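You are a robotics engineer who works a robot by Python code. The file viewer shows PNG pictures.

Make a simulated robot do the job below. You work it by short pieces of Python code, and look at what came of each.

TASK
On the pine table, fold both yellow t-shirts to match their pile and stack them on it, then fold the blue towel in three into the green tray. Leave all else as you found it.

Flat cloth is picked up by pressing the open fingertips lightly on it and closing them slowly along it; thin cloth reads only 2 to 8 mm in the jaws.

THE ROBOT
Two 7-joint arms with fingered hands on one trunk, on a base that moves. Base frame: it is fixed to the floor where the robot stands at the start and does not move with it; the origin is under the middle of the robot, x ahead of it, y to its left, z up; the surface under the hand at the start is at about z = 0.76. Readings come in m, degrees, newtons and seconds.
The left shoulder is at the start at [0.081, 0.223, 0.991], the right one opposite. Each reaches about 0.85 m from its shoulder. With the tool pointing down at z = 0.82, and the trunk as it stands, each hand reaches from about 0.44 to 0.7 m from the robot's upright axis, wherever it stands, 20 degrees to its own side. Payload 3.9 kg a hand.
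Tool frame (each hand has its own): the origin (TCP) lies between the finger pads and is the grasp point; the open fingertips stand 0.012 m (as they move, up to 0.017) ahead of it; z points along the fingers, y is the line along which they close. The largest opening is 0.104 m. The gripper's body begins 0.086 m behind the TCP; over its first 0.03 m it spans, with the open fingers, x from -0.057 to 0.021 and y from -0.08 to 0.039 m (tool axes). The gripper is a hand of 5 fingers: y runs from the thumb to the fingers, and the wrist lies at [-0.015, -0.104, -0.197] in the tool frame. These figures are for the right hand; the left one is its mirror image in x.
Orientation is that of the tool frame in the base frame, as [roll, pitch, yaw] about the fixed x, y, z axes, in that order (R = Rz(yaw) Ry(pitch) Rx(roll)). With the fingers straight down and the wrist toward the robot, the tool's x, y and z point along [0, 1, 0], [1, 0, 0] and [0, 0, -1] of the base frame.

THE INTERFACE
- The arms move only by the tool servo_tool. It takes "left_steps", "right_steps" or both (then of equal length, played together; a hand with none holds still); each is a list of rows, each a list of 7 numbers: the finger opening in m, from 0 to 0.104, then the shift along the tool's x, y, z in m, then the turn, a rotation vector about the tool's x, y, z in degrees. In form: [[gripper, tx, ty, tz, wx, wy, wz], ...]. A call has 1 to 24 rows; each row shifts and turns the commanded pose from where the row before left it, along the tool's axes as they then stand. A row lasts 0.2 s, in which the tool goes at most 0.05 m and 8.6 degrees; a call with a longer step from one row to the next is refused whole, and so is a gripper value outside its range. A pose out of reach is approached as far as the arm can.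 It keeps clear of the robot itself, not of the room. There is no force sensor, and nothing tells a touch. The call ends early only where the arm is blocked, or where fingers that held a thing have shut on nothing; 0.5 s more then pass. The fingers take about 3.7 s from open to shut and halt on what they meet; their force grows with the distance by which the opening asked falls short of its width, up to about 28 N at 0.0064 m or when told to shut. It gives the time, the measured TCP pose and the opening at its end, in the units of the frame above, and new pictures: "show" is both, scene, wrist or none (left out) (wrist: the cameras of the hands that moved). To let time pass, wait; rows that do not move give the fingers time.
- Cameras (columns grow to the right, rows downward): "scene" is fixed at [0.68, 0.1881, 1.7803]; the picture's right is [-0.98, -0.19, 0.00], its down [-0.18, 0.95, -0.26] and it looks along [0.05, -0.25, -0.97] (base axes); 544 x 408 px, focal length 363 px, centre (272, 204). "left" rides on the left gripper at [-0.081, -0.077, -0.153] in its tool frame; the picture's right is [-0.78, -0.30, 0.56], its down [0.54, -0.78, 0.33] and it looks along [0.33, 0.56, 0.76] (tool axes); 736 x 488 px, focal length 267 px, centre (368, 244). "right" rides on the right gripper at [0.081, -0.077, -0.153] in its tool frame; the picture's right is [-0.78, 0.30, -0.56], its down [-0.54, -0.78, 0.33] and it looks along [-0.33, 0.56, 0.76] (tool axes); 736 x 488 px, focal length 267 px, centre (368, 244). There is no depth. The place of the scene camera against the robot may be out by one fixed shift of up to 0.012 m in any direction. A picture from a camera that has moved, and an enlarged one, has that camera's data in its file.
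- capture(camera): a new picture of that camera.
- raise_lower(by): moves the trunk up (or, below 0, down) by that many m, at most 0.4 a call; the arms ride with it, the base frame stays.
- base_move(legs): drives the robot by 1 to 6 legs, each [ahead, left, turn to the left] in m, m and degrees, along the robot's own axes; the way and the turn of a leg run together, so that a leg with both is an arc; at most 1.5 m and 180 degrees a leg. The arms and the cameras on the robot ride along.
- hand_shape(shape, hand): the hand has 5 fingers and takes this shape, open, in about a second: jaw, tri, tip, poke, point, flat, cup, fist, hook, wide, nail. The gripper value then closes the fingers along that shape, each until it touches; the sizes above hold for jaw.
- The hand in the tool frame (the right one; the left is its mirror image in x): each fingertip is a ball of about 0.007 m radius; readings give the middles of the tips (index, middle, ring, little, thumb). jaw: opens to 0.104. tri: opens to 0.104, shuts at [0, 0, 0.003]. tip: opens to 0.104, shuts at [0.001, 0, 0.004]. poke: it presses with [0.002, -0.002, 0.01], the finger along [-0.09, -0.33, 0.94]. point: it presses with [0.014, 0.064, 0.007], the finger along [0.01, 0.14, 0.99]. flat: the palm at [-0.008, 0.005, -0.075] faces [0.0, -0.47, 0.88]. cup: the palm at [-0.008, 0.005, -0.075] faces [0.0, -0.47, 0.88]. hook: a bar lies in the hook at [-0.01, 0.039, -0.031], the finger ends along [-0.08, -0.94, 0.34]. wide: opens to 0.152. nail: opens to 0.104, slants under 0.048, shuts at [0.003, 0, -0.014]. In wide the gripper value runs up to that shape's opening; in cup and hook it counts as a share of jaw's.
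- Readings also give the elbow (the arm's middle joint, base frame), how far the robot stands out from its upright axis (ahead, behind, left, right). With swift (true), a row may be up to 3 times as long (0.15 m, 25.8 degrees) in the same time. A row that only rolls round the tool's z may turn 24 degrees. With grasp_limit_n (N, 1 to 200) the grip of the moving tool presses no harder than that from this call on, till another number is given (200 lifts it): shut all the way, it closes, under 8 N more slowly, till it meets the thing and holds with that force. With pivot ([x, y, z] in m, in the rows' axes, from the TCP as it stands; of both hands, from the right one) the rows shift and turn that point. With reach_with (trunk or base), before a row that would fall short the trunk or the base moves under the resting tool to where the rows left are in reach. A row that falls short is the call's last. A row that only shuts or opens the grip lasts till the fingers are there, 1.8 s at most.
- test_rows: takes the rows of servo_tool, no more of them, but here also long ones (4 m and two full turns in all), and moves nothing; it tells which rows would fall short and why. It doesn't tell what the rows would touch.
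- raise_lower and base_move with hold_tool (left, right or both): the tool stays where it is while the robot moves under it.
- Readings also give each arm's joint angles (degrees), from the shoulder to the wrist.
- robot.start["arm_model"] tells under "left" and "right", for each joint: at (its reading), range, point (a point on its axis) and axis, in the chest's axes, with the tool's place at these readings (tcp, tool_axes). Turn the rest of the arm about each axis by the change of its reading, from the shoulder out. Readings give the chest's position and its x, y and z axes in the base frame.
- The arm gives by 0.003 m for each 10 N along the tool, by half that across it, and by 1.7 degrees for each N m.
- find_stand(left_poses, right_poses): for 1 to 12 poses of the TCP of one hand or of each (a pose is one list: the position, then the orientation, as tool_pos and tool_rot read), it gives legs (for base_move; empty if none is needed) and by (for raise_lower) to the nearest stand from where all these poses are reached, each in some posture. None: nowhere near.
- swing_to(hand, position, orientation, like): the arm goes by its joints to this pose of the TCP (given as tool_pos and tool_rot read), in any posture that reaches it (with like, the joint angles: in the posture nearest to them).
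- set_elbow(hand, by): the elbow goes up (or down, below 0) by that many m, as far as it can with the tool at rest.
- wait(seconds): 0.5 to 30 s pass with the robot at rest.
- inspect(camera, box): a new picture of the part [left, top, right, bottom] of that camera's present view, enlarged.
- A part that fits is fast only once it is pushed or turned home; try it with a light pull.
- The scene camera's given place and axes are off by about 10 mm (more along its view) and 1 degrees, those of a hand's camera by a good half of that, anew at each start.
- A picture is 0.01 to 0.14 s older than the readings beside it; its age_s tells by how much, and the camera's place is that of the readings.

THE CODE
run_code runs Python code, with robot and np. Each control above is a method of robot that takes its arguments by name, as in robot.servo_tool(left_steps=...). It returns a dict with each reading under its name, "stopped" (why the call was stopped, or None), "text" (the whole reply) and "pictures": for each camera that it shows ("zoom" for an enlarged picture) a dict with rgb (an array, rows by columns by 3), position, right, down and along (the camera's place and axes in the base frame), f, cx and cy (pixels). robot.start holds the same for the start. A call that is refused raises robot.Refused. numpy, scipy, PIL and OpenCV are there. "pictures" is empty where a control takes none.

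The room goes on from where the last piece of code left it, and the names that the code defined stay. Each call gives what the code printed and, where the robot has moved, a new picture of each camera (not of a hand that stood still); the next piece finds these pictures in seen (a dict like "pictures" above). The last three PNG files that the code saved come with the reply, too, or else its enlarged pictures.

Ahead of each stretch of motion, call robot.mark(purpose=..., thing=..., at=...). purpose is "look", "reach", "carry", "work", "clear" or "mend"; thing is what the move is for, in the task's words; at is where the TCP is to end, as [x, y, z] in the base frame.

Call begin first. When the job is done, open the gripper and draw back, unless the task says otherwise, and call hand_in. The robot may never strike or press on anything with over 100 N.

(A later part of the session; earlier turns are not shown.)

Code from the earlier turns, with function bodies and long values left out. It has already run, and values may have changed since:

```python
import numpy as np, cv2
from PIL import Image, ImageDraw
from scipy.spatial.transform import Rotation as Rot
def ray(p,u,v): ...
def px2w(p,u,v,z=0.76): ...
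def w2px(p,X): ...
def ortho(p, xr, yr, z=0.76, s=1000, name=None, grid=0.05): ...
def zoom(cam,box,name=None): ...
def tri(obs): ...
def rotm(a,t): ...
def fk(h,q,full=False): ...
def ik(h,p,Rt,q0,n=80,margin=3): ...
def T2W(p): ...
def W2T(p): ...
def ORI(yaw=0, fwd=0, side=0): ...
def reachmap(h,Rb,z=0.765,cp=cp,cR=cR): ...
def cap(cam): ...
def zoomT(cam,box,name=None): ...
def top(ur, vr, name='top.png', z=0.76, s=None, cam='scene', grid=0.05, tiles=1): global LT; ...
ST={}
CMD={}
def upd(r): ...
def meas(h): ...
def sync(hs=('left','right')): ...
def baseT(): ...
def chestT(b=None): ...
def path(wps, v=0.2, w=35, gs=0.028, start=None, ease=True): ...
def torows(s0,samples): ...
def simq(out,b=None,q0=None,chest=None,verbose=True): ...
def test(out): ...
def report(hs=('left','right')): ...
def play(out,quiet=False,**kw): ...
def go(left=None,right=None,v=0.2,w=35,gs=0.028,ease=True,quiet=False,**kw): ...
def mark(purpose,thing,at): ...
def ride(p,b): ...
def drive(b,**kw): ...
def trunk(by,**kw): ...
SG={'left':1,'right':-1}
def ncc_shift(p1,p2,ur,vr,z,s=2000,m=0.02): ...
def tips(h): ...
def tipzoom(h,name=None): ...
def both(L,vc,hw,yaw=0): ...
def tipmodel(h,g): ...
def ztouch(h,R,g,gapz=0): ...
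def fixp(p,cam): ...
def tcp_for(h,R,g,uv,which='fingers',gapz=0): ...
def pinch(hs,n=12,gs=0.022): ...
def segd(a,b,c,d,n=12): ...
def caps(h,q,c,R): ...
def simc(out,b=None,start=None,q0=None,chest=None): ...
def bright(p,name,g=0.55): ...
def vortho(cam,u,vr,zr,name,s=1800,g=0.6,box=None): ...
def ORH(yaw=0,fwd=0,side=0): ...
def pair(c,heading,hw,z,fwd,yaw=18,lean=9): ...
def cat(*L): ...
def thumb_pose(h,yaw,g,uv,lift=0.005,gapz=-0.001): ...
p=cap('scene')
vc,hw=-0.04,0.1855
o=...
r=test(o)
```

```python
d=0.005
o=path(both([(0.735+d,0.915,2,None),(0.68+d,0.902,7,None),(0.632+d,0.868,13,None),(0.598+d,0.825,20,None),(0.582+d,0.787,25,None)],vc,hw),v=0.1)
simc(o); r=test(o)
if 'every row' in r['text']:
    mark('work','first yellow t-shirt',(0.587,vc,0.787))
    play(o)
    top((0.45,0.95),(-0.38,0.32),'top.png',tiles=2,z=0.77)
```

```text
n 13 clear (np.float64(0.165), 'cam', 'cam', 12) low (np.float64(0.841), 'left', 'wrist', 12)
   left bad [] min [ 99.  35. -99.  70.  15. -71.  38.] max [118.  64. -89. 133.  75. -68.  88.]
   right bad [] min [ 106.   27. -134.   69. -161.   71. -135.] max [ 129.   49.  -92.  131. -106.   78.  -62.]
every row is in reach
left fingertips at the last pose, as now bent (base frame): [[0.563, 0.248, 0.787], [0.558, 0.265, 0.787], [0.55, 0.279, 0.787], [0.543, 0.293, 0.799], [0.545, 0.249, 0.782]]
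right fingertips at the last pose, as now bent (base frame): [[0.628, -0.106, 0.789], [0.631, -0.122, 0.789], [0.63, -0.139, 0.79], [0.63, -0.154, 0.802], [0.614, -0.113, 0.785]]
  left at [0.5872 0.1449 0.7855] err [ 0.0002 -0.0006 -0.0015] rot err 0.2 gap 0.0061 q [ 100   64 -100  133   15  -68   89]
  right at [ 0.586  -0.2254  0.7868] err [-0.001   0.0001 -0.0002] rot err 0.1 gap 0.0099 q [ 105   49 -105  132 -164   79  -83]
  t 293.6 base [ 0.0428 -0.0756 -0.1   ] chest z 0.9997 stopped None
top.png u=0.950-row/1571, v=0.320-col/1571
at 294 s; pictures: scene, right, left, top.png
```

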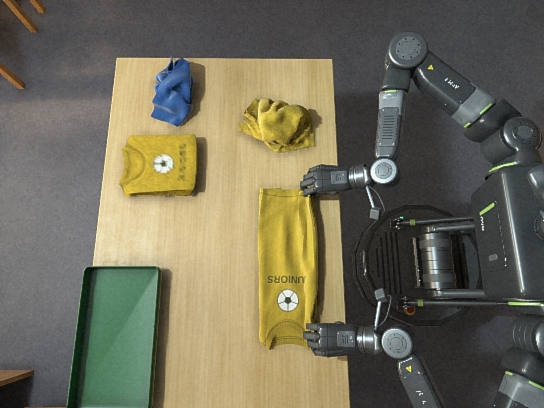

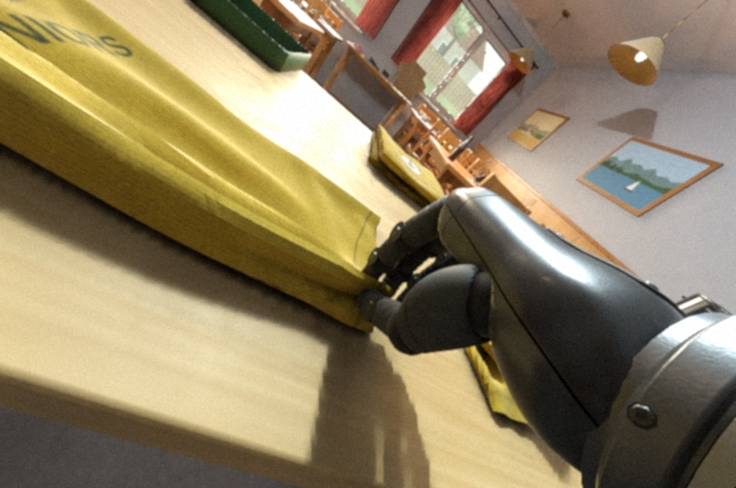

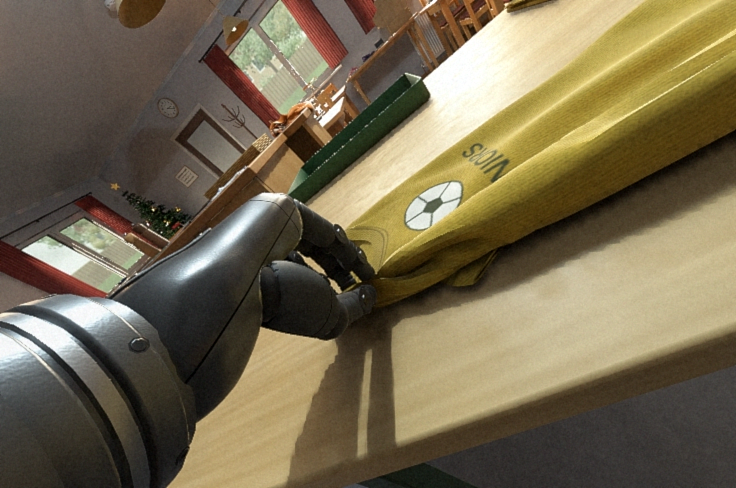

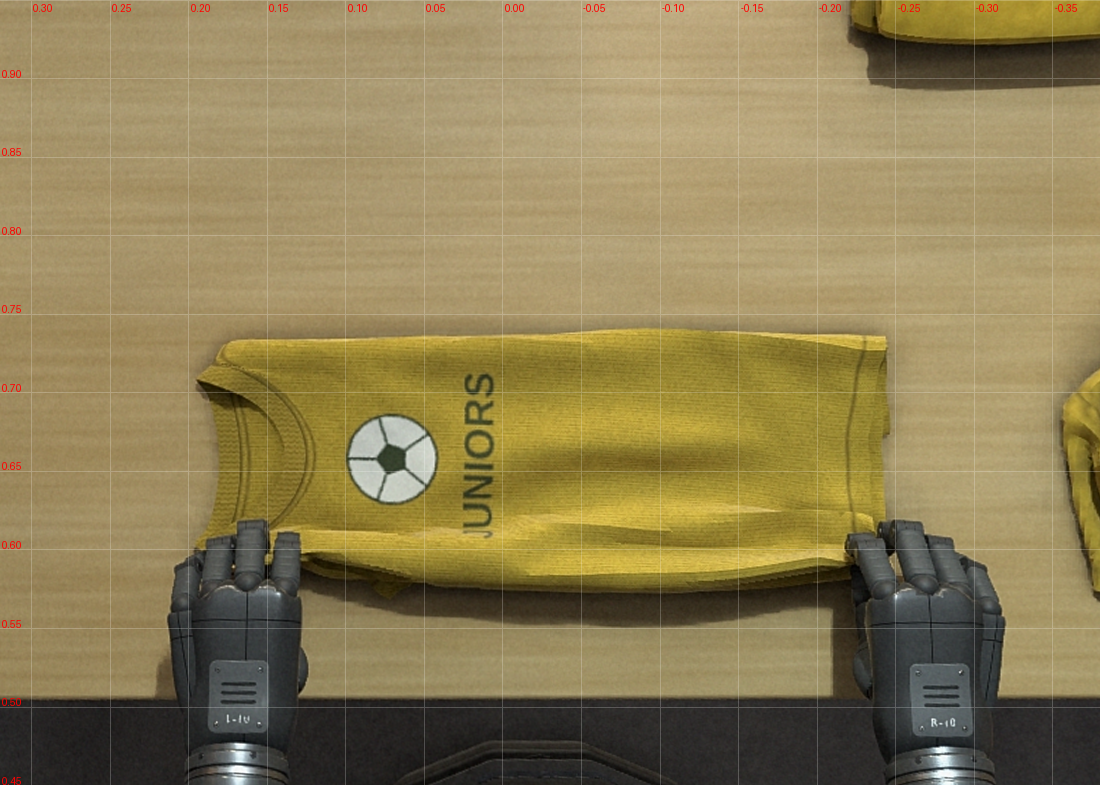

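```python
o=path(both([(0.573,0.782,22,None)],vc,hw),v=0.05,ease=False)
simc(o)
mark('work','first yellow t-shirt',(0.573,vc,0.782)); play(o,quiet=True)
o=path(both([(0.564,0.782,19,0.028),(0.537,0.783,10,0.028),(0.534,0.83,3,0.04),(0.54,0.87,3,0.05)],vc,hw),v=[0.05,0.06,0.12,0.15],gs=0.028)
simc(o); r=test(o)
if 'every row' in r['text']:
    mark('clear','first yellow t-shirt',(0.54,vc,0.87))
    play(o)
    top((0.45,0.95),(-0.38,0.32),'top.png',tiles=2,z=0.77)
```

```text
n 2 clear (np.float64(0.165), 'cam', 'cam', 0) low (np.float64(0.841), 'left', 'wrist', 0)
   left bad [] min [ 100.   64. -100.  133.   17.  -69.   88.] max [ 101.   64. -100.  134.   19.  -68.   88.]
   right bad [] min [ 111.   48. -112.  132. -161.   78.  -79.] max [ 111.   48. -112.  133. -159.   78.  -79.]
n 13 clear (np.float64(0.165), 'cam', 'cam', 12) low (np.float64(0.843), 'left', 'wrist', 0)
   left bad [] min [ 101.   62. -100.  129.   20.  -79.   69.] max [119.  65. -91. 136.  66. -69.  87.]
   right bad [] min [ 106.   49. -106.  128. -159.   79.  -99.] max [ 122.   50.  -95.  135. -115.   82.  -83.]
every row is in reach
left fingertips at the last pose, as now bent (base frame): [[0.516, 0.239, 0.865], [0.512, 0.256, 0.866], [0.504, 0.271, 0.868], [0.502, 0.286, 0.881], [0.498, 0.24, 0.867]]
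right fingertips at the last pose, as now bent (base frame): [[0.582, -0.114, 0.866], [0.584, -0.131, 0.867], [0.584, -0.147, 0.87], [0.587, -0.162, 0.882], [0.568, -0.122, 0.869]]
  left at [0.54   0.1458 0.8687] err [-0.      0.0003 -0.0013] rot err 0.3 gap 0.0486 q [119  63 -91 130  65 -79  69]
  right at [ 0.5394 -0.226   0.8704] err [-0.0006 -0.0005  0.0004] rot err 0.1 gap 0.0485 q [ 122   49  -94  128 -115   83  -99]
  t 297.9 base [ 0.0428 -0.0756 -0.1   ] chest z 0.9993 stopped None
top.png u=0.950-row/1571, v=0.320-col/1571
at 298 s; pictures: scene, right, left, top.png
```

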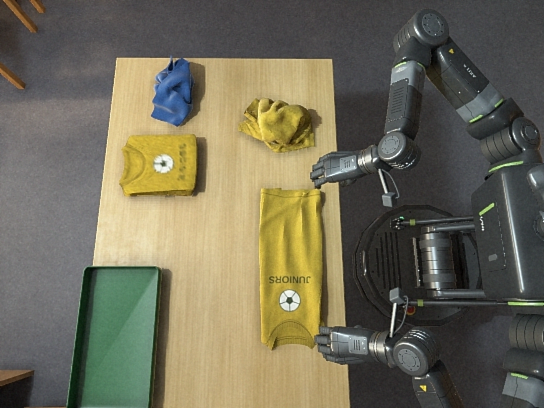

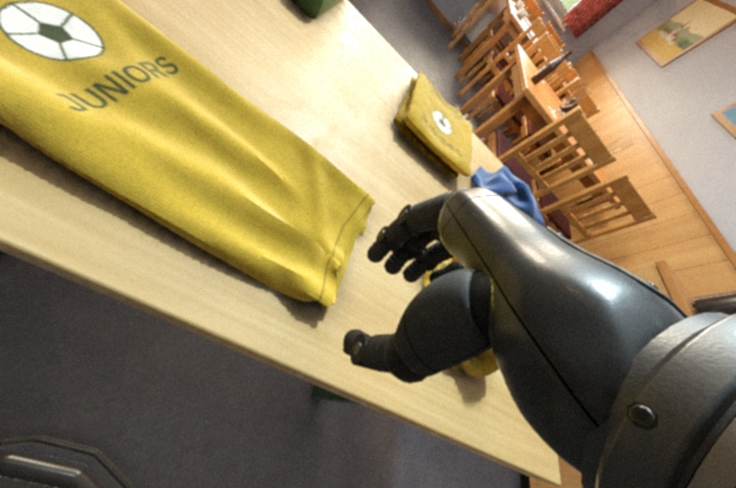

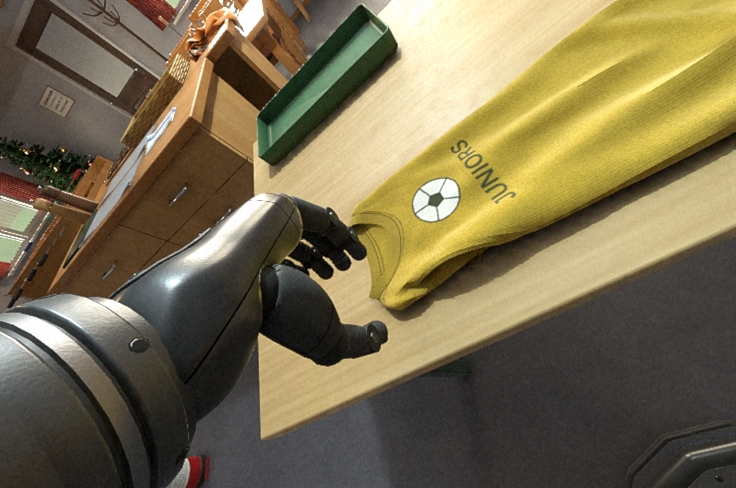

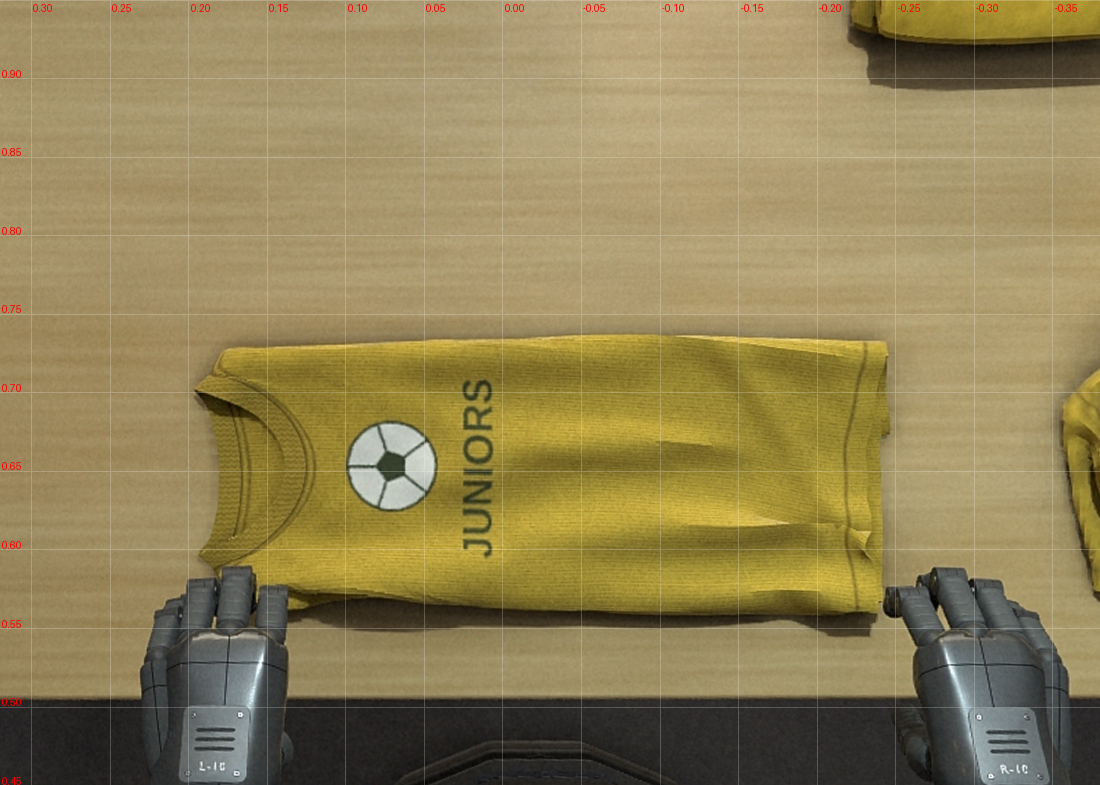

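```python
top((0.5,0.8),(-0.05,0.27),'top.png',z=0.772,grid=0.02)
zoomT('left',[300,130,520,340],'l.png')
B=(0.28,-0.43,70)
Rl=ORH(66,3,-14); Rr=ORH(98,1,4)
for h,R,u in(('left',Rl,0.587),('right',Rr,0.708)):
    p=tcp_for(h,R,0.055,(u,0.128),'mid',0)
    print(h,p,(tipmodel(h,0.055)@R.T+p).round(3))
```

```text
top.png u=0.800-row/3333, v=0.270-col/3333
left [0.587  0.128  0.7735] [[0.607 0.157 0.773]
 [0.593 0.164 0.768]
 [0.577 0.172 0.769]
 [0.562 0.179 0.777]
 [0.573 0.095 0.769]]
right [0.708  0.128  0.7729] [[0.697 0.162 0.77 ]
 [0.714 0.164 0.768]
 [0.73  0.167 0.772]
 [0.745 0.17  0.783]
 [0.713 0.093 0.769]]
at 298 s; pictures: top.png, l.png
```

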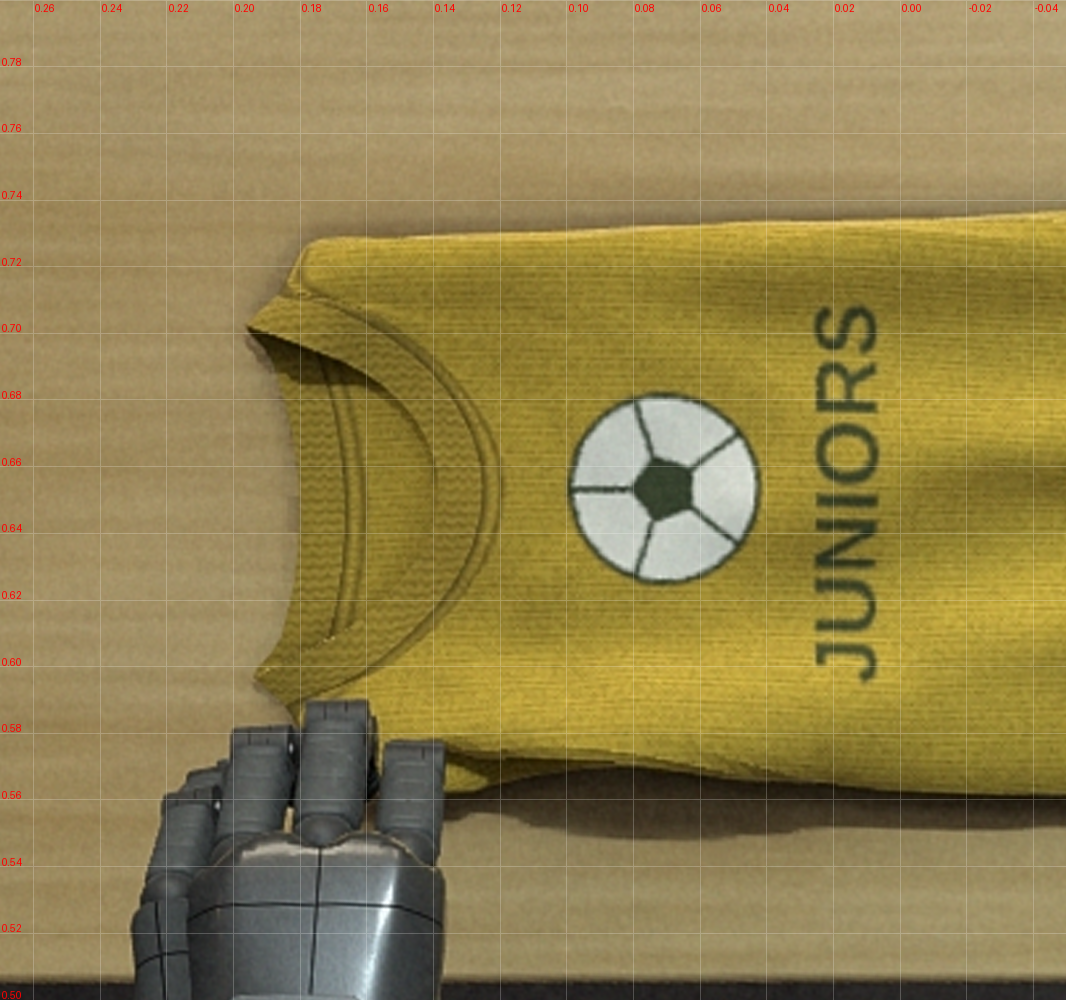

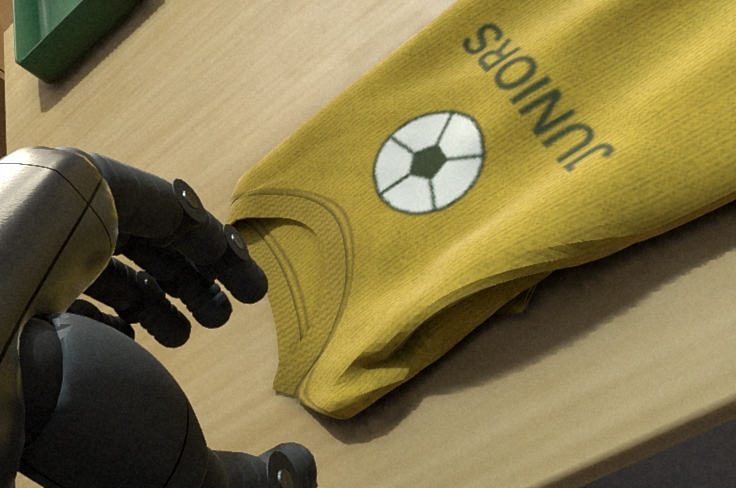

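```python
B=(0.28,-0.43,70)
def relpose(p,R,b):
    # pose given in table frame at stand b -> table frame at the present stand
    b0=baseT(); Rz=Rot.from_euler('z',b0[2]-b[2],degrees=True).as_matrix()
    return Rz@(np.array(p)-np.array([b[0],b[1],0]))+np.array([b0[0],b0[1],0]),Rz@R
for (Rl,Rr,ul,ur) in [(ORH(66,3,-14),ORH(98,1,4),0.595,0.705),(ORH(68,3,-17),ORH(99,1,8),0.595,0.705),(ORH(70,3,-18),ORH(100,1,10),0.594,0.706)]:
    G={h:(tcp_for(h,R,0.055,(u,0.127),'mid',0),R,0.055) for h,R,u in(('left',Rl,ul),('right',Rr,ur))}
    st={h:(ride(CMD[h][0],B),Rot.from_euler('z',B[2]-baseT()[2],degrees=True).as_matrix()@CMD[h][1],0.05) for h in SG}
    o=path({h:[(G[h][0]+[0,0,0.06],G[h][1],0.055),G[h]] for h in SG},start=st)
    simc(o,b=B,start=st)
    for h in SG: print((tipmodel(h,0.055)@G[h][1].T+G[h][0]).round(3).tolist())
```

```text
n 16 clear (np.float64(-0.003), 'cam', 'cam', 10) low (np.float64(0.86), 'left', 'wrist', 15)
   left bad [] min [103.   7. -94.  79.  53. -80.  72.] max [119.  58. -91. 127.  65. -62.  83.]
   right bad [(12, 0.003), (13, 0.005), (14, 0.005), (15, 0.004)] min [ 108.   45.  -99.   81. -115.   45. -169.] max [ 121.   51.  -91.  125.  -90.   81. -103.]
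[[0.615, 0.156, 0.773], [0.601, 0.163, 0.768], [0.585, 0.171, 0.769], [0.57, 0.178, 0.777], [0.581, 0.094, 0.769]]
[[0.694, 0.161, 0.77], [0.711, 0.163, 0.768], [0.727, 0.166, 0.772], [0.742, 0.169, 0.783], [0.71, 0.092, 0.769]]
n 16 clear (np.float64(0.009), 'cam', 'cam', 15) low (np.float64(0.858), 'left', 'wrist', 15)
   left bad [] min [102.   8. -94.  80.  51. -80.  72.] max [119.  58. -90. 127.  65. -61.  87.]
   right bad [(11, 0.002), (12, 0.012), (13, 0.015), (14, 0.015), (15, 0.015)] min [ 104.   46.  -94.   80. -115.   47. -169.] max [ 121.   51.  -84.  125.  -89.   80. -103.]
[[0.615, 0.157, 0.774], [0.6, 0.163, 0.769], [0.584, 0.171, 0.768], [0.568, 0.178, 0.776], [0.583, 0.094, 0.77]]
[[0.693, 0.161, 0.771], [0.71, 0.163, 0.768], [0.726, 0.167, 0.77], [0.742, 0.17, 0.78], [0.71, 0.092, 0.77]]
n 16 clear (np.float64(0.01), 'cam', 'cam', 15) low (np.float64(0.857), 'left', 'wrist', 15)
   left bad [] min [102.   8. -94.  81.  50. -80.  72.] max [119.  58. -90. 127.  65. -62.  90.]
   right bad [(11, 0.008), (12, 0.019), (13, 0.022), (14, 0.022), (15, 0.022)] min [ 102.   46.  -94.   80. -115.   48. -169.] max [ 121.   51.  -82.  125.  -87.   80. -103.]
[[0.613, 0.158, 0.775], [0.598, 0.163, 0.769], [0.582, 0.17, 0.768], [0.566, 0.177, 0.775], [0.583, 0.094, 0.77]]
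[[0.693, 0.16, 0.772], [0.71, 0.163, 0.768], [0.726, 0.167, 0.77], [0.742, 0.171, 0.779], [0.712, 0.092, 0.77]]
at 298 s; pictures: none, as the robot has not moved
```

```python
def evalpose(G,b,q0=None):
    c,R=chestT(b); q={h:np.array((q0 or {}).get(h,ST[h+'_joint angles'])) for h in SG}; C={}; E={}
    for h in SG:
        q[h],E[h]=ik(h,R.T@(G[h][0]-c),R.T@G[h][1],q[h],n=200); C[h]=caps(h,q[h],c,R)
    w=min((segd(a,b_,c_,d)-r1-r2,k1,k2) for k1,(a,b_,r1) in C['left'].items() for k2,(c_,d,r2) in C['right'].items())
    return w,E,q
for B in [(0.28,-0.43,70),(0.31,-0.39,72),(0.34,-0.35,75)]:
  for (Rl,Rr,ul,ur) in [(ORH(66,3,-17),ORH(96,1,4),0.595,0.706),(ORH(68,3,-17),ORH(98,1,6),0.594,0.706),(ORH(68,3,-20),ORH(96,1,5),0.594,0.706),(ORH(70,3,-16),ORH(100,1,7),0.594,0.706)]:
    G={h:(tcp_for(h,R,0.055,(u,0.127),'mid',0),R,0.055) for h,R,u in(('left',Rl,ul),('right',Rr,ur))}
    w,E,q=evalpose(G,B); print(B,np.round(w[0],3),w[1:],{h:round(E[h],4) for h in E},q['left'].round(),q['right'].round())
```

```text
(0.28, -0.43, 70) 0.012 ('cam', 'cam') {'left': np.float64(0.0), 'right': np.float64(0.0001)} [102.   9. -93.  80.  52. -59.  84.] [ 106.   45.  -97.   81.  -91.   46. -168.]
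(0.28, -0.43, 70) 0.01 ('cam', 'cam') {'left': np.float64(0.0), 'right': np.float64(0.0084)} [102.   8. -93.  81.  51. -61.  87.] [ 106.   46.  -96.   81.  -90.   46. -169.]
(0.28, -0.43, 70) 0.021 ('cam', 'cam') {'left': np.float64(0.0002), 'right': np.float64(0.0001)} [101.  10. -93.  82.  51. -59.  88.] [ 106.   45.  -97.   80.  -90.   46. -169.]
(0.28, -0.43, 70) 0.002 ('cam', 'cam') {'left': np.float64(0.0), 'right': np.float64(0.017)} [102.   7. -94.  80.  51. -63.  89.] [ 106.   46.  -96.   82.  -90.   46. -169.]
(0.31, -0.39, 72) 0.012 ('cam', 'cam') {'left': np.float64(0.0001), 'right': np.float64(0.0001)} [102.  11. -94.  92.  49. -64.  91.] [ 108.   54.  -99.   96. -100.   47. -155.]
(0.31, -0.39, 72) 0.018 ('cam', 'cam') {'left': np.float64(0.0001), 'right': np.float64(0.0)} [102.  10. -94.  92.  48. -65.  93.] [ 108.   54.  -99.   95.  -94.   46. -161.]
(0.31, -0.39, 72) 0.021 ('cam', 'cam') {'left': np.float64(0.0001), 'right': np.float64(0.0002)} [102.  12. -93.  93.  48. -63.  95.] [ 108.   54.  -99.   96.  -98.   46. -156.]
(0.31, -0.39, 72) 0.017 ('cam', 'cam') {'left': np.float64(0.0001), 'right': np.float64(0.0001)} [103.   9. -94.  92.  48. -68.  95.] [ 107.   54.  -98.   93.  -91.   45. -166.]
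(0.34, -0.35, 75) 0.012 ('cam', 'cam') {'left': np.float64(0.0001), 'right': np.float64(0.0)} [103.  11. -94. 101.  47. -68.  97.] [ 109.   63. -100.  111. -108.   49. -144.]
(0.34, -0.35, 75) 0.018 ('cam', 'cam') {'left': np.float64(0.0001), 'right': np.float64(0.0)} [103.  11. -95. 101.  46. -69.  99.] [ 109.   64. -100.  109. -103.   47. -150.]
(0.34, -0.35, 75) 0.021 ('cam', 'cam') {'left': np.float64(0.0001), 'right': np.float64(0.0)} [102.  12. -94. 102.  45. -67. 100.] [ 109.   63. -100.  111. -106.   48. -145.]
(0.34, -0.35, 75) 0.017 ('cam', 'cam') {'left': np.float64(0.0001), 'right': np.float64(0.0001)} [103.   9. -95. 101.  46. -72. 101.] [ 109.   64. -100.  108.  -99.   46. -154.]
at 298 s; pictures: none, as the robot has not moved
```

```python
B=(0.295,-0.40,71)
Rl=ORH(70,3,-17); Rr=ORH(98,1,6)
G={h:(tcp_for(h,R,0.055,(u,0.127),'mid',0),R,0.055) for h,R,u in(('left',Rl,0.594),('right',Rr,0.706))}
print(evalpose(G,B))
pre={h:relpose(G[h][0]+[SG[h]*-0.012,-0.04,0.125],G[h][1],B) for h in SG}
o=path({h:[(pre[h][0],pre[h][1],0.055)] for h in SG},v=0.2)
simc(o); r=test(o); print(pre['left'][0],pre['right'][0])
if 'every row' in r['text']:
    mark('reach','first yellow t-shirt',G['left'][0])
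    play(o); drive(B); report()
    top((0.5,0.8),(-0.05,0.27),'top.png',z=0.772,grid=0.02)
```

```text
((np.float64(0.014468663515696985), 'cam', 'cam'), {'left': np.float64(0.0001402735527089565), 'right': np.float64(5.8059131054099736e-05)}, {'left': array([102.4297,   8.866 , -93.8587,  88.3187,  48.3339, -65.8298,
        94.1201]), 'right': array([ 107.0152,   51.5938,  -97.8102,   89.3762,  -90.9758,   45.7412,
       -166.2067])})
n 10 clear (np.float64(0.038), 'cam', 'cam', 9) low (np.float64(0.966), 'left', 'wrist', 0)
   left bad [] min [116.  10. -91.  95.  62. -80.  72.] max [119.  59. -87. 128.  66. -76.  94.]
   right bad [] min [ 117.   51.  -94.   94. -115.   62. -167.] max [ 121.   59.  -89.  127.  -84.   81. -103.]
every row is in reach
left fingertips at the last pose, as now bent (base frame): [[0.654, -0.077, 0.899], [0.651, -0.061, 0.894], [0.649, -0.044, 0.891], [0.648, -0.026, 0.9], [0.59, -0.08, 0.894]]
right fingertips at the last pose, as now bent (base frame): [[0.71, -0.17, 0.896], [0.72, -0.183, 0.894], [0.731, -0.195, 0.896], [0.742, -0.209, 0.906], [0.662, -0.215, 0.895]]
[ 0.5965 -0.1893  0.8996] [ 0.6406 -0.318   0.8983]
  left at [ 0.5965 -0.1886  0.8987] err [-0.0001  0.0007 -0.0009] rot err 0.2 gap 0.0538 q [115  10 -86  97  61 -77  95]
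  right at [ 0.6401 -0.3194  0.898 ] err [-0.0004 -0.0014 -0.0003] rot err 0.1 gap 0.0541 q [ 117   58  -89   95  -84   62 -167]
  t 301.1 base [ 0.0428 -0.0756 -0.1   ] chest z 0.9997 stopped None
base [ 0.3053 -0.4008 72.4   ] None
  left at [0.5778 0.0921 0.8992] err [0. 0. 0.] rot err 0.0 gap 0.0538 q [115  10 -86  97  61 -77  95]
  right at [0.7154 0.0947 0.8987] err [0. 0. 0.] rot err 0.0 gap 0.0541 q [ 117   58  -89   95  -85   62 -167]
  t 304.7 base [ 0.3053 -0.4008 72.4   ] chest z 0.9997 stopped None
top.png u=0.800-row/3333, v=0.270-col/3333
at 305 s; pictures: scene, right, left, top.png
```

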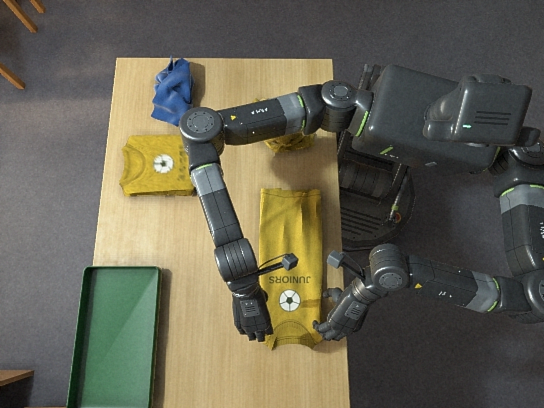

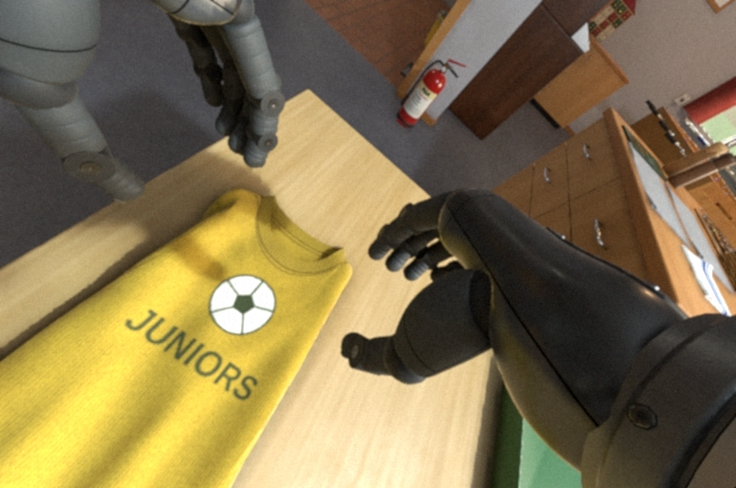

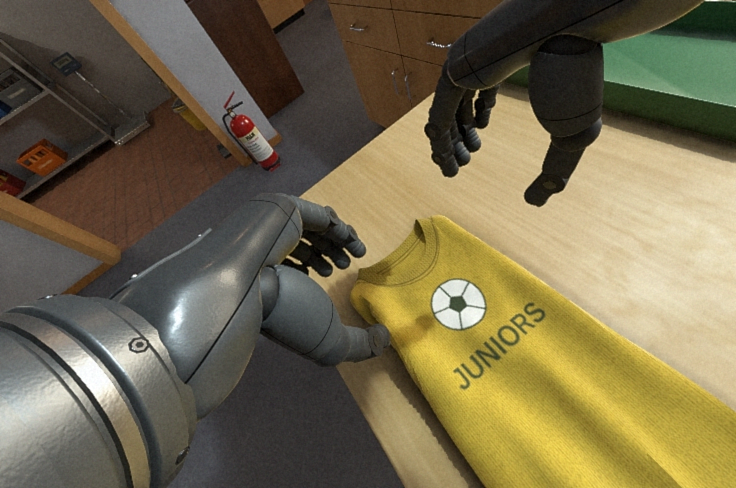

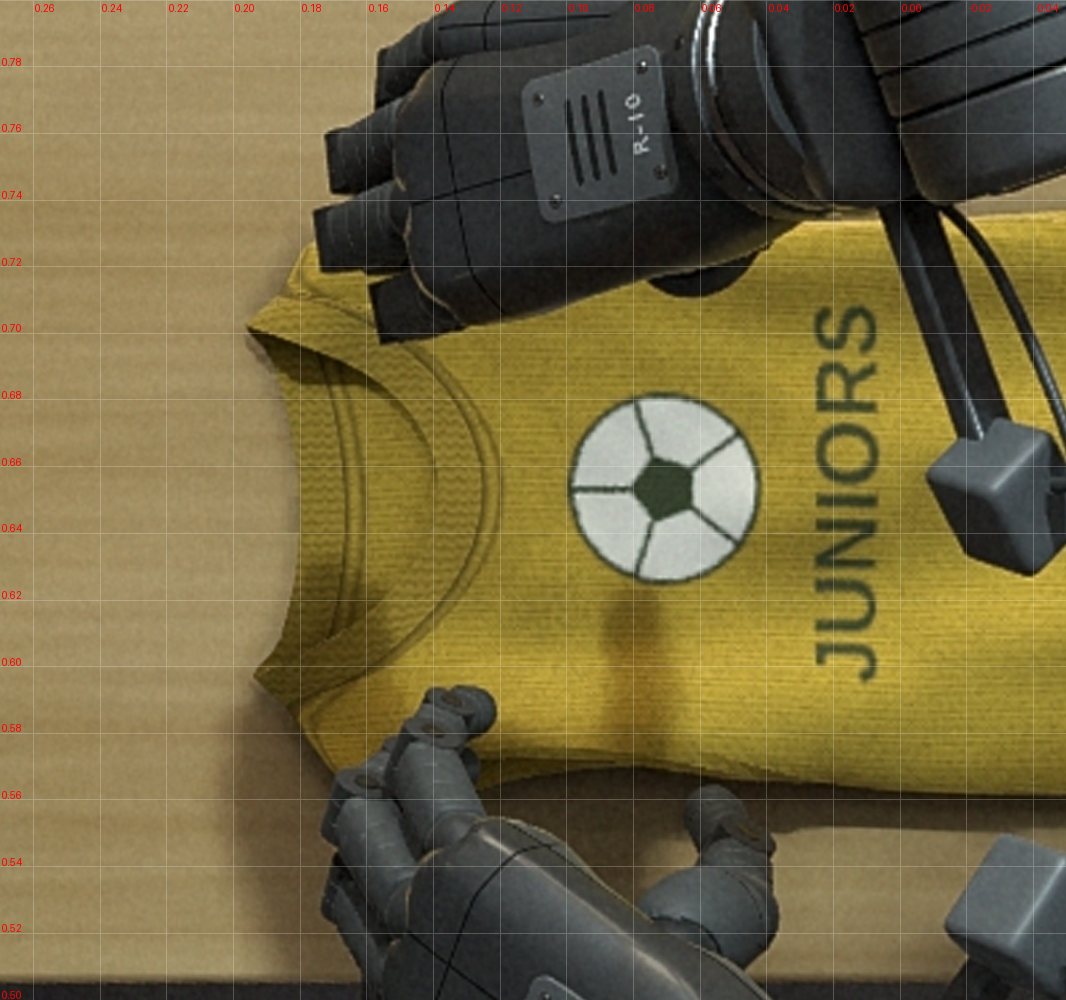

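```python
pl=cap('left'); pr=cap('right')
print('neck tip far',tri([(pl,416,219),(pr,344,248)]))
print('ball',tri([(pl,458,304),(pr,242,303)]))
top((0.52,0.78),(0.0,0.25),'l.png',z=0.775,cam='left',grid=0.02,s=3000)
top((0.52,0.78),(0.0,0.25),'r.png',z=0.775,cam='right',grid=0.02,s=3000)
```

```text
neck tip far (array([0.6996, 0.2113, 0.7547]), [0.0021334258721557673, 0.0021334258721558367])
ball (array([0.646 , 0.0746, 0.7803]), [0.0038836538225106945, 0.0038836538225108246])
l.png u=0.780-row/3000, v=0.250-col/3000
r.png u=0.780-row/3000, v=0.250-col/3000
at 305 s; pictures: l.png, r.png
```

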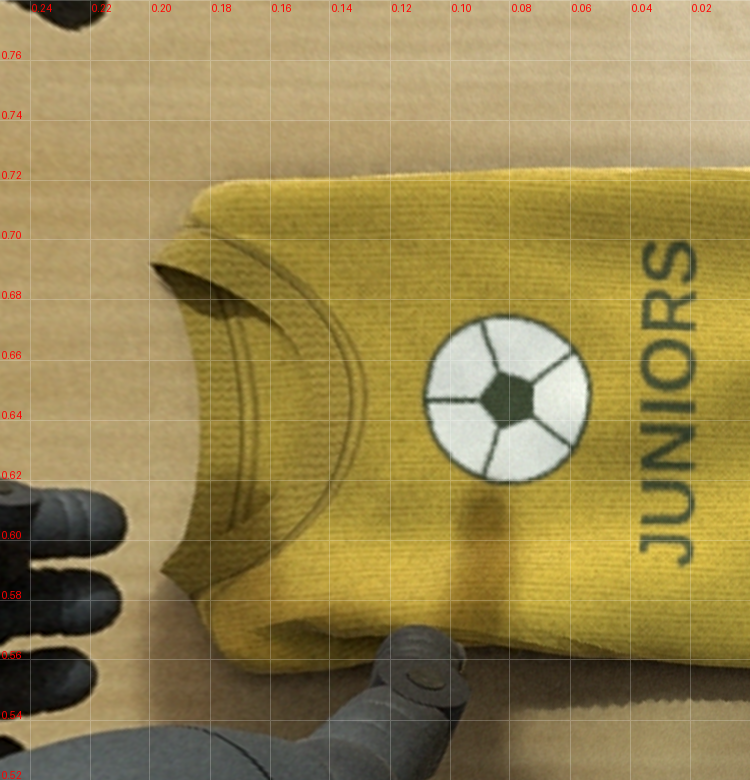

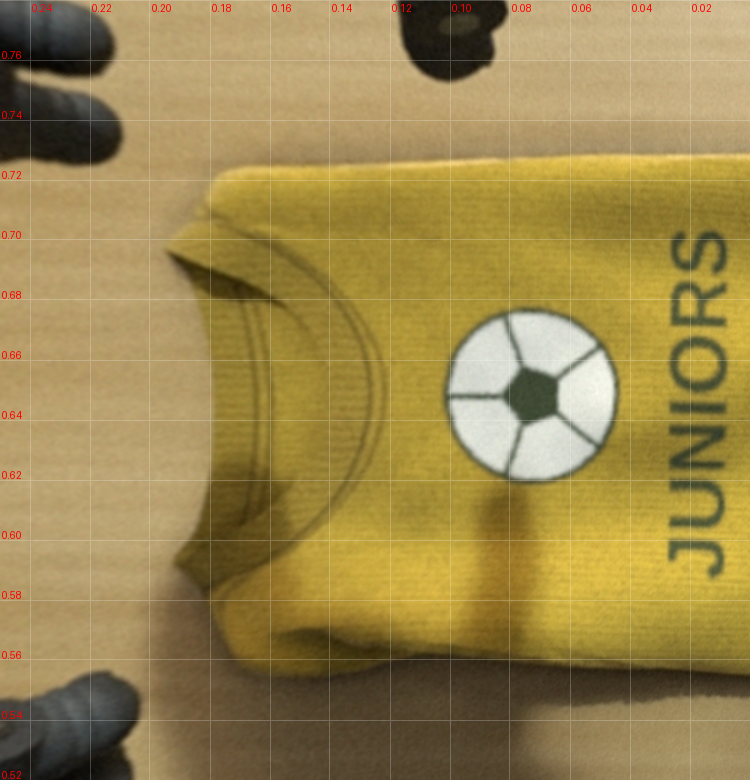

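```python
Rl=ORH(71,3,-17); Rr=ORH(98,1,6)
G={h:(tcp_for(h,R,0.055,(u,0.125),'mid',0),R,0.055) for h,R,u in(('left',Rl,0.588),('right',Rr,0.701))}
o=path({h:[(G[h][0]+[0,0,0.035],G[h][1],0.055),G[h]] for h in SG},v=[0.15,0.06])
simc(o); r=test(o)
if 'every row' in r['text']:
    mark('reach','first yellow t-shirt',G['left'][0])
    play(o); pinch(['left','right'],n=14)
    tipzoom('left','l.png'); tipzoom('right','r.png')
    top((0.45,0.85),(-0.28,0.27),'top.png',z=0.772)
```

```text
n 8 clear (np.float64(0.014), 'cam', 'cam', 7) low (np.float64(0.858), 'left', 'wrist', 7)
   left bad [] min [103.   9. -95.  90.  48. -75.  93.] max [113.  10. -87.  95.  60. -66.  96.]
   right bad [] min [ 105.   53.  -95.   93.  -95.   47. -166.] max [ 116.   57.  -90.   95.  -86.   60. -162.]
every row is in reach
left fingertips at the last pose, as now bent (base frame): [[0.567, 0.265, 0.774], [0.551, 0.268, 0.769], [0.534, 0.271, 0.767], [0.517, 0.275, 0.776], [0.551, 0.198, 0.77]]
right fingertips at the last pose, as now bent (base frame): [[0.649, 0.283, 0.77], [0.664, 0.29, 0.769], [0.68, 0.294, 0.771], [0.696, 0.302, 0.781], [0.677, 0.22, 0.77]]
  left at [0.5887 0.1257 0.7788] err [0.0007 0.0007 0.0042] rot err 0.4 gap 0.0547 q [103  10 -94  90  49 -66  95]
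  right at [0.7016 0.1252 0.7753] err [0.0006 0.0002 0.002 ] rot err 0.4 gap 0.0546 q [ 106   54  -95   93  -95   48 -162]
  t 306.8 base [ 0.3052 -0.4007 72.4   ] chest z 0.9996 stopped None
  left at [0.5889 0.1262 0.7777] err [0.0009 0.0012 0.0031] rot err 0.3 gap 0.0141 q [103  10 -94  91  48 -67  95]
  right at [0.7012 0.1258 0.7749] err [0.0002 0.0008 0.0016] rot err 0.2 gap 0.0154 q [ 106   54  -95   94  -96   48 -161]
  t 311.7 base [ 0.3052 -0.4007 72.4   ] chest z 0.9993 stopped None
[[-0.0058, 0.013, 0.003], [0.0098, 0.0137, 0.003], [-0.0018, -0.0044, 0.0007]]
[[0.005, 0.012, 0.0033], [-0.0103, 0.0153, 0.0029], [0.0008, -0.0046, 0.0003]]
top.png u=0.850-row/2000, v=0.270-col/2000
at 312 s; pictures: scene, right, left, l.png, r.png, top.png
```

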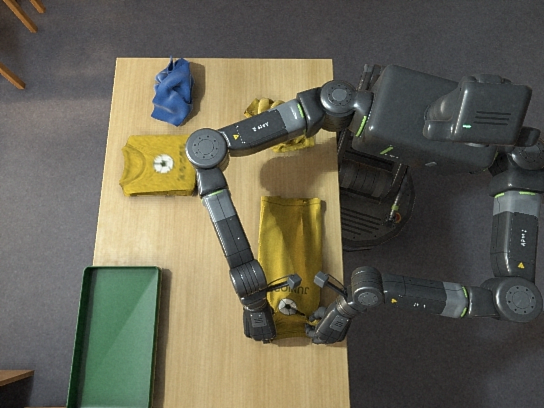

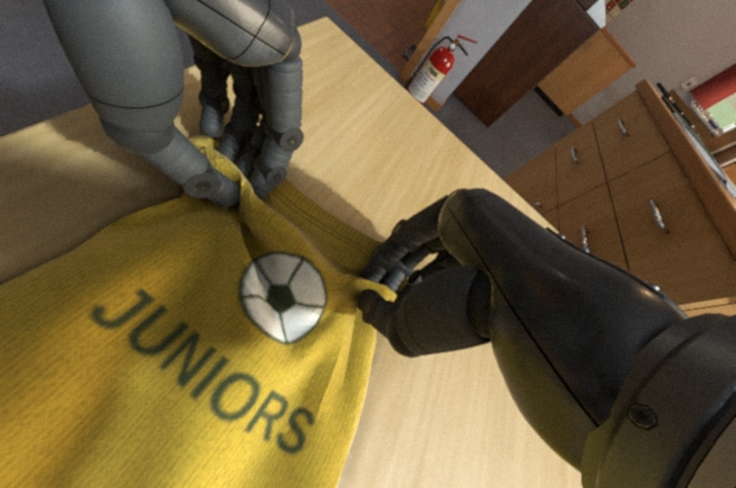

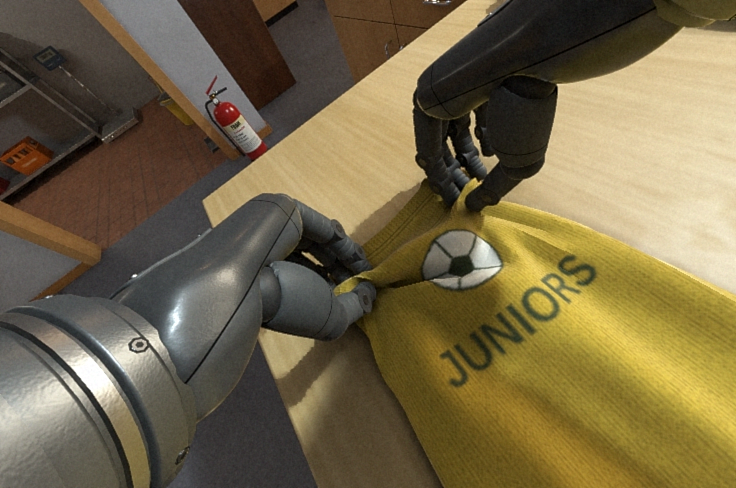

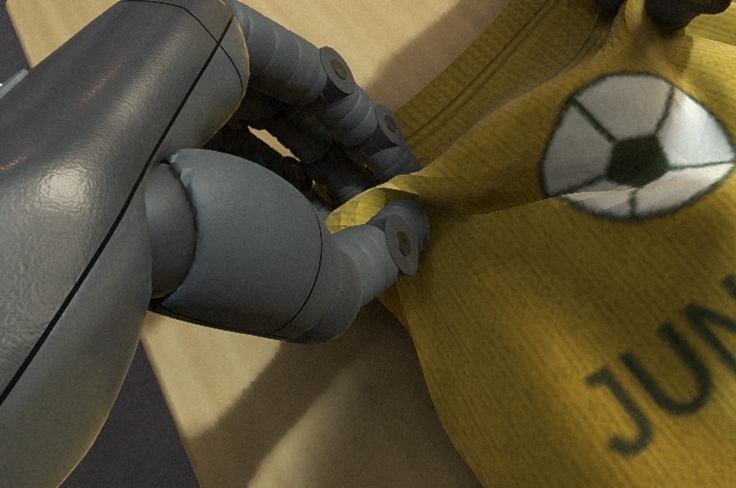

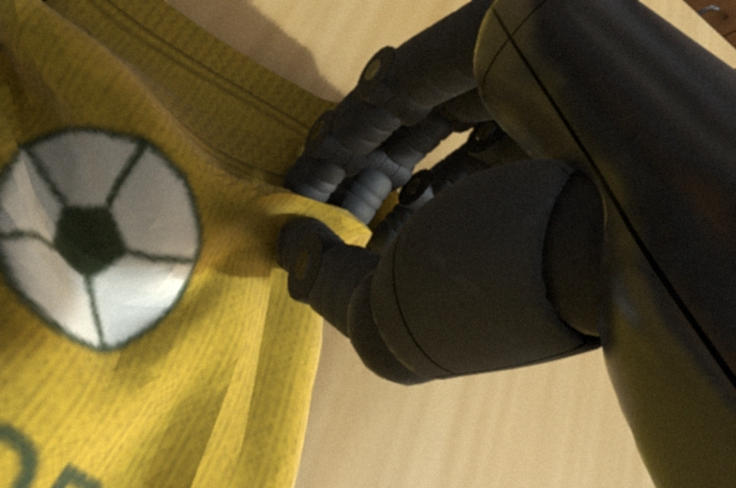

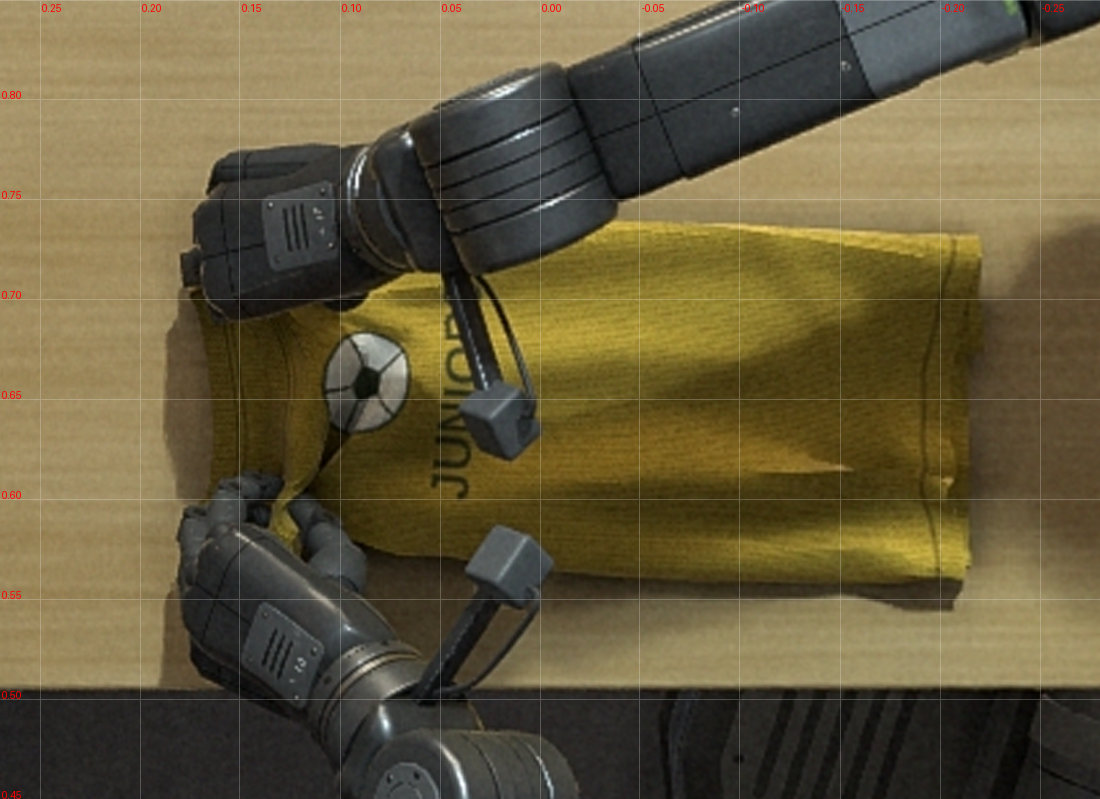

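```python
b=baseT(); hd=b[2]; fw=np.array([np.cos(np.radians(hd)),np.sin(np.radians(hd))])
cen=b[:2]+0.56*fw
W=cat(pair((0.645,0.105),86,0.0565,0.85,3,14,12),pair((0.635,0.06),85,0.057,0.97,8,14,12),pair((0.60,0.06),81,0.057,1.10,14,14,12),pair(cen,hd,0.057,1.21,22,14,12))
o=path(W,v=[0.10,0.14,0.14,0.14])
simc(o); r=test(o)
if 'every row' in r['text']:
    mark('carry','first yellow t-shirt',np.r_[cen,1.21])
    play(o)
    p=cap('scene'); c=w2px(p,np.r_[cen,1.0]); zoomT('scene',[c[0]-80,c[1]-60,c[0]+80,c[1]+60],'s.png')
    bright(cap('left'),'l.png'); bright(cap('right'),'r.png')
```

```text
n 22 clear (np.float64(0.014), 'cam', 'cam', 3) low (np.float64(0.866), 'left', 'wrist', 0)
   left bad [] min [104.   5. -94.  84.  49. -91.  47.] max [138.  27. -66.  95.  78. -67.  95.]
   right bad [] min [ 106.   30.  -95.   84.  -94.   48. -168.] max [ 147.   64.  -79.  104.  -80.   76. -132.]
every row is in reach
left fingertips at the last pose, as now bent (base frame): [[0.397, 0.234, 1.213], [0.382, 0.242, 1.211], [0.365, 0.247, 1.212], [0.35, 0.25, 1.222], [0.387, 0.22, 1.209]]
right fingertips at the last pose, as now bent (base frame): [[0.491, 0.223, 1.212], [0.506, 0.229, 1.211], [0.523, 0.227, 1.211], [0.54, 0.227, 1.221], [0.498, 0.207, 1.208]]
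  left at [0.421  0.1491 1.2105] err [ 0.0008 -0.0012  0.0005] rot err 0.3 gap 0.0082 q [137  26 -65  84  78 -86  47]
  right at [0.5284 0.1162 1.2093] err [-0.0005  0.0004 -0.0007] rot err 0.1 gap 0.0099 q [ 147   30  -81   85  -92   76 -132]
  t 317.4 base [ 0.3052 -0.4007 72.4   ] chest z 1.0 stopped None
at 318 s; pictures: scene, right, left, s.png, l.png, r.png
```

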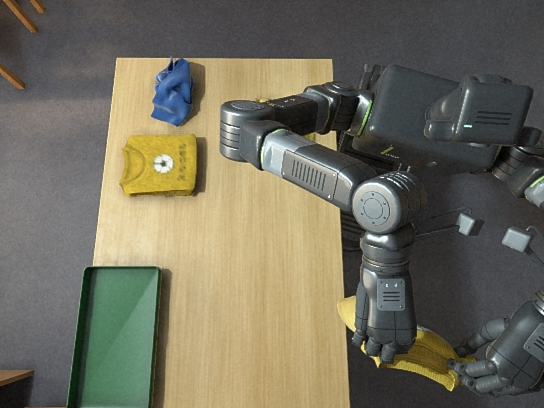

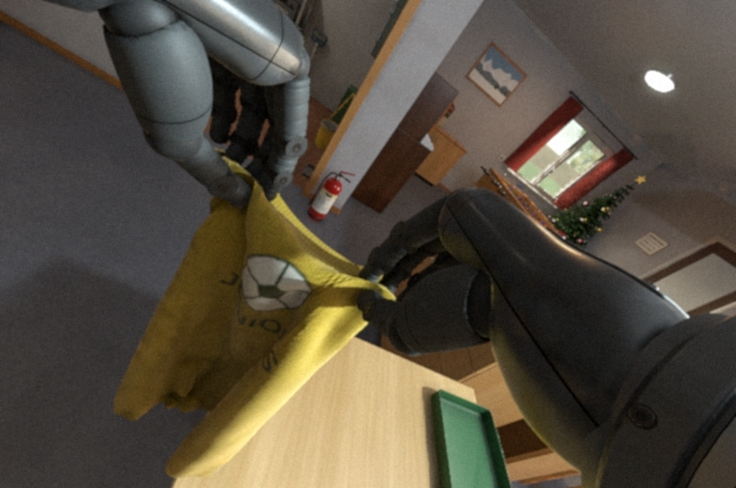

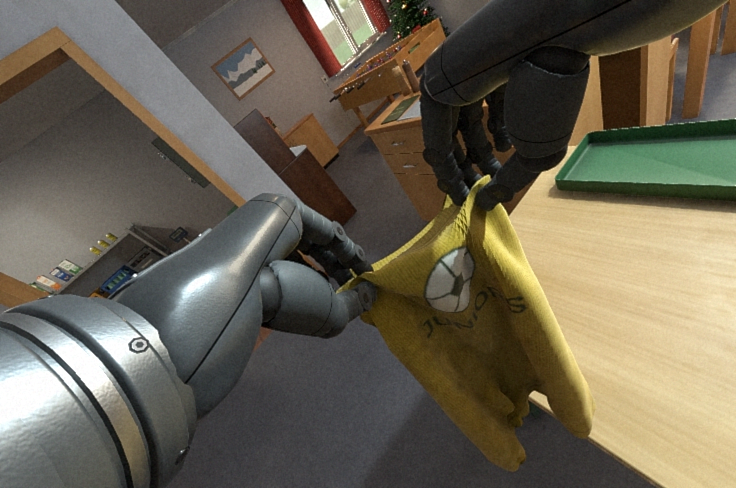

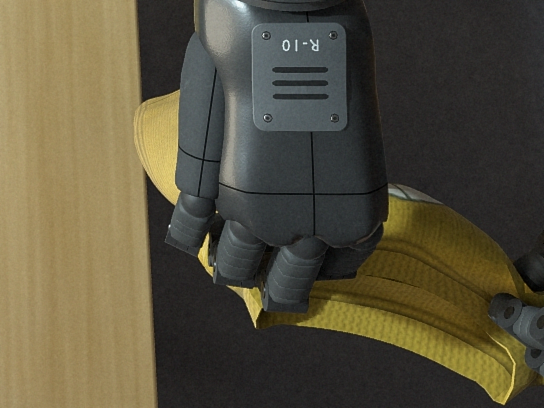

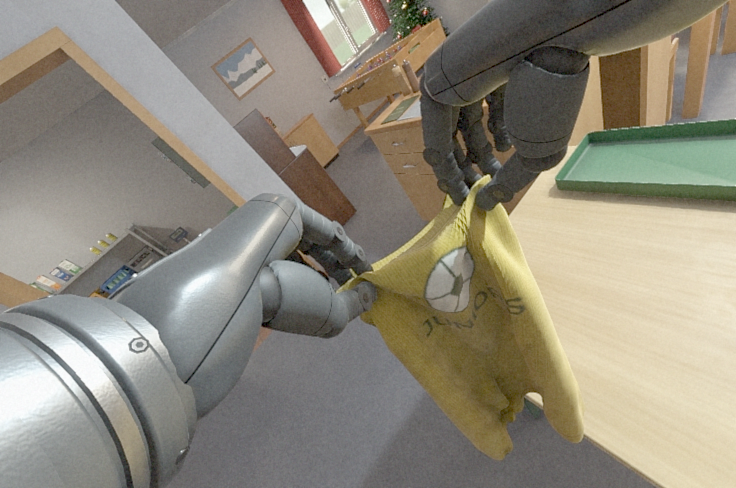

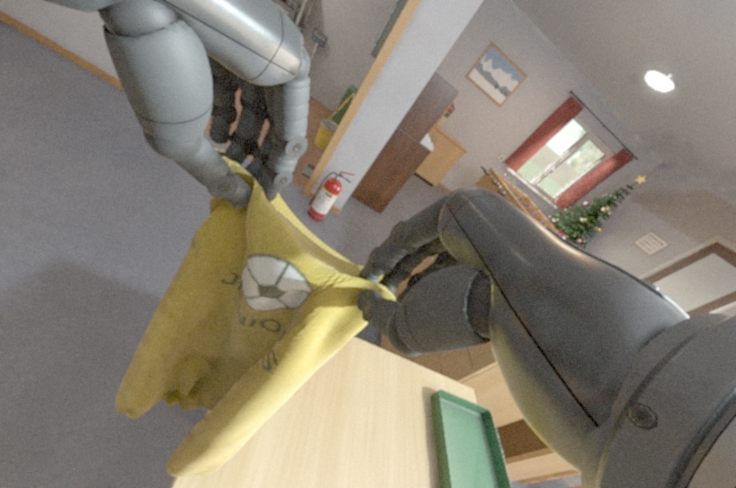

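```python
pl=zoomT('left',[400,310,640,488],None); pr=zoomT('right',[90,320,330,488],None)
bright(pl,'l.png'); bright(pr,'r.png')
PL=cap('left'); PR=cap('right')
b=baseT(); a=np.radians(b[2])
def rel(p): 
    d=p[:2]-b[:2]; return np.array([np.cos(a)*d[0]+np.sin(a)*d[1],-np.sin(a)*d[0]+np.cos(a)*d[1],p[2]]).round(3)
for n,(x,y) in {'L':((500,457),(128,415)),'R':((573,440),(178,474)),'mid':((528,396),(210,408))}.items():
    X,e=tri([(PL,*x),(PR,*y)]); print(n,rel(X),np.round(e,4))
print(pl['rgb'].shape,pr['rgb'].shape)
```

```text
L [0.518 0.064 0.887] [0.0159 0.0159]
R [ 0.544 -0.033  0.634] [0.0108 0.0108]
mid [ 0.584 -0.01   0.812] [0.0041 0.0041]
(488, 736, 3) (488, 736, 3)
at 321 s; pictures: l.png, r.png
```

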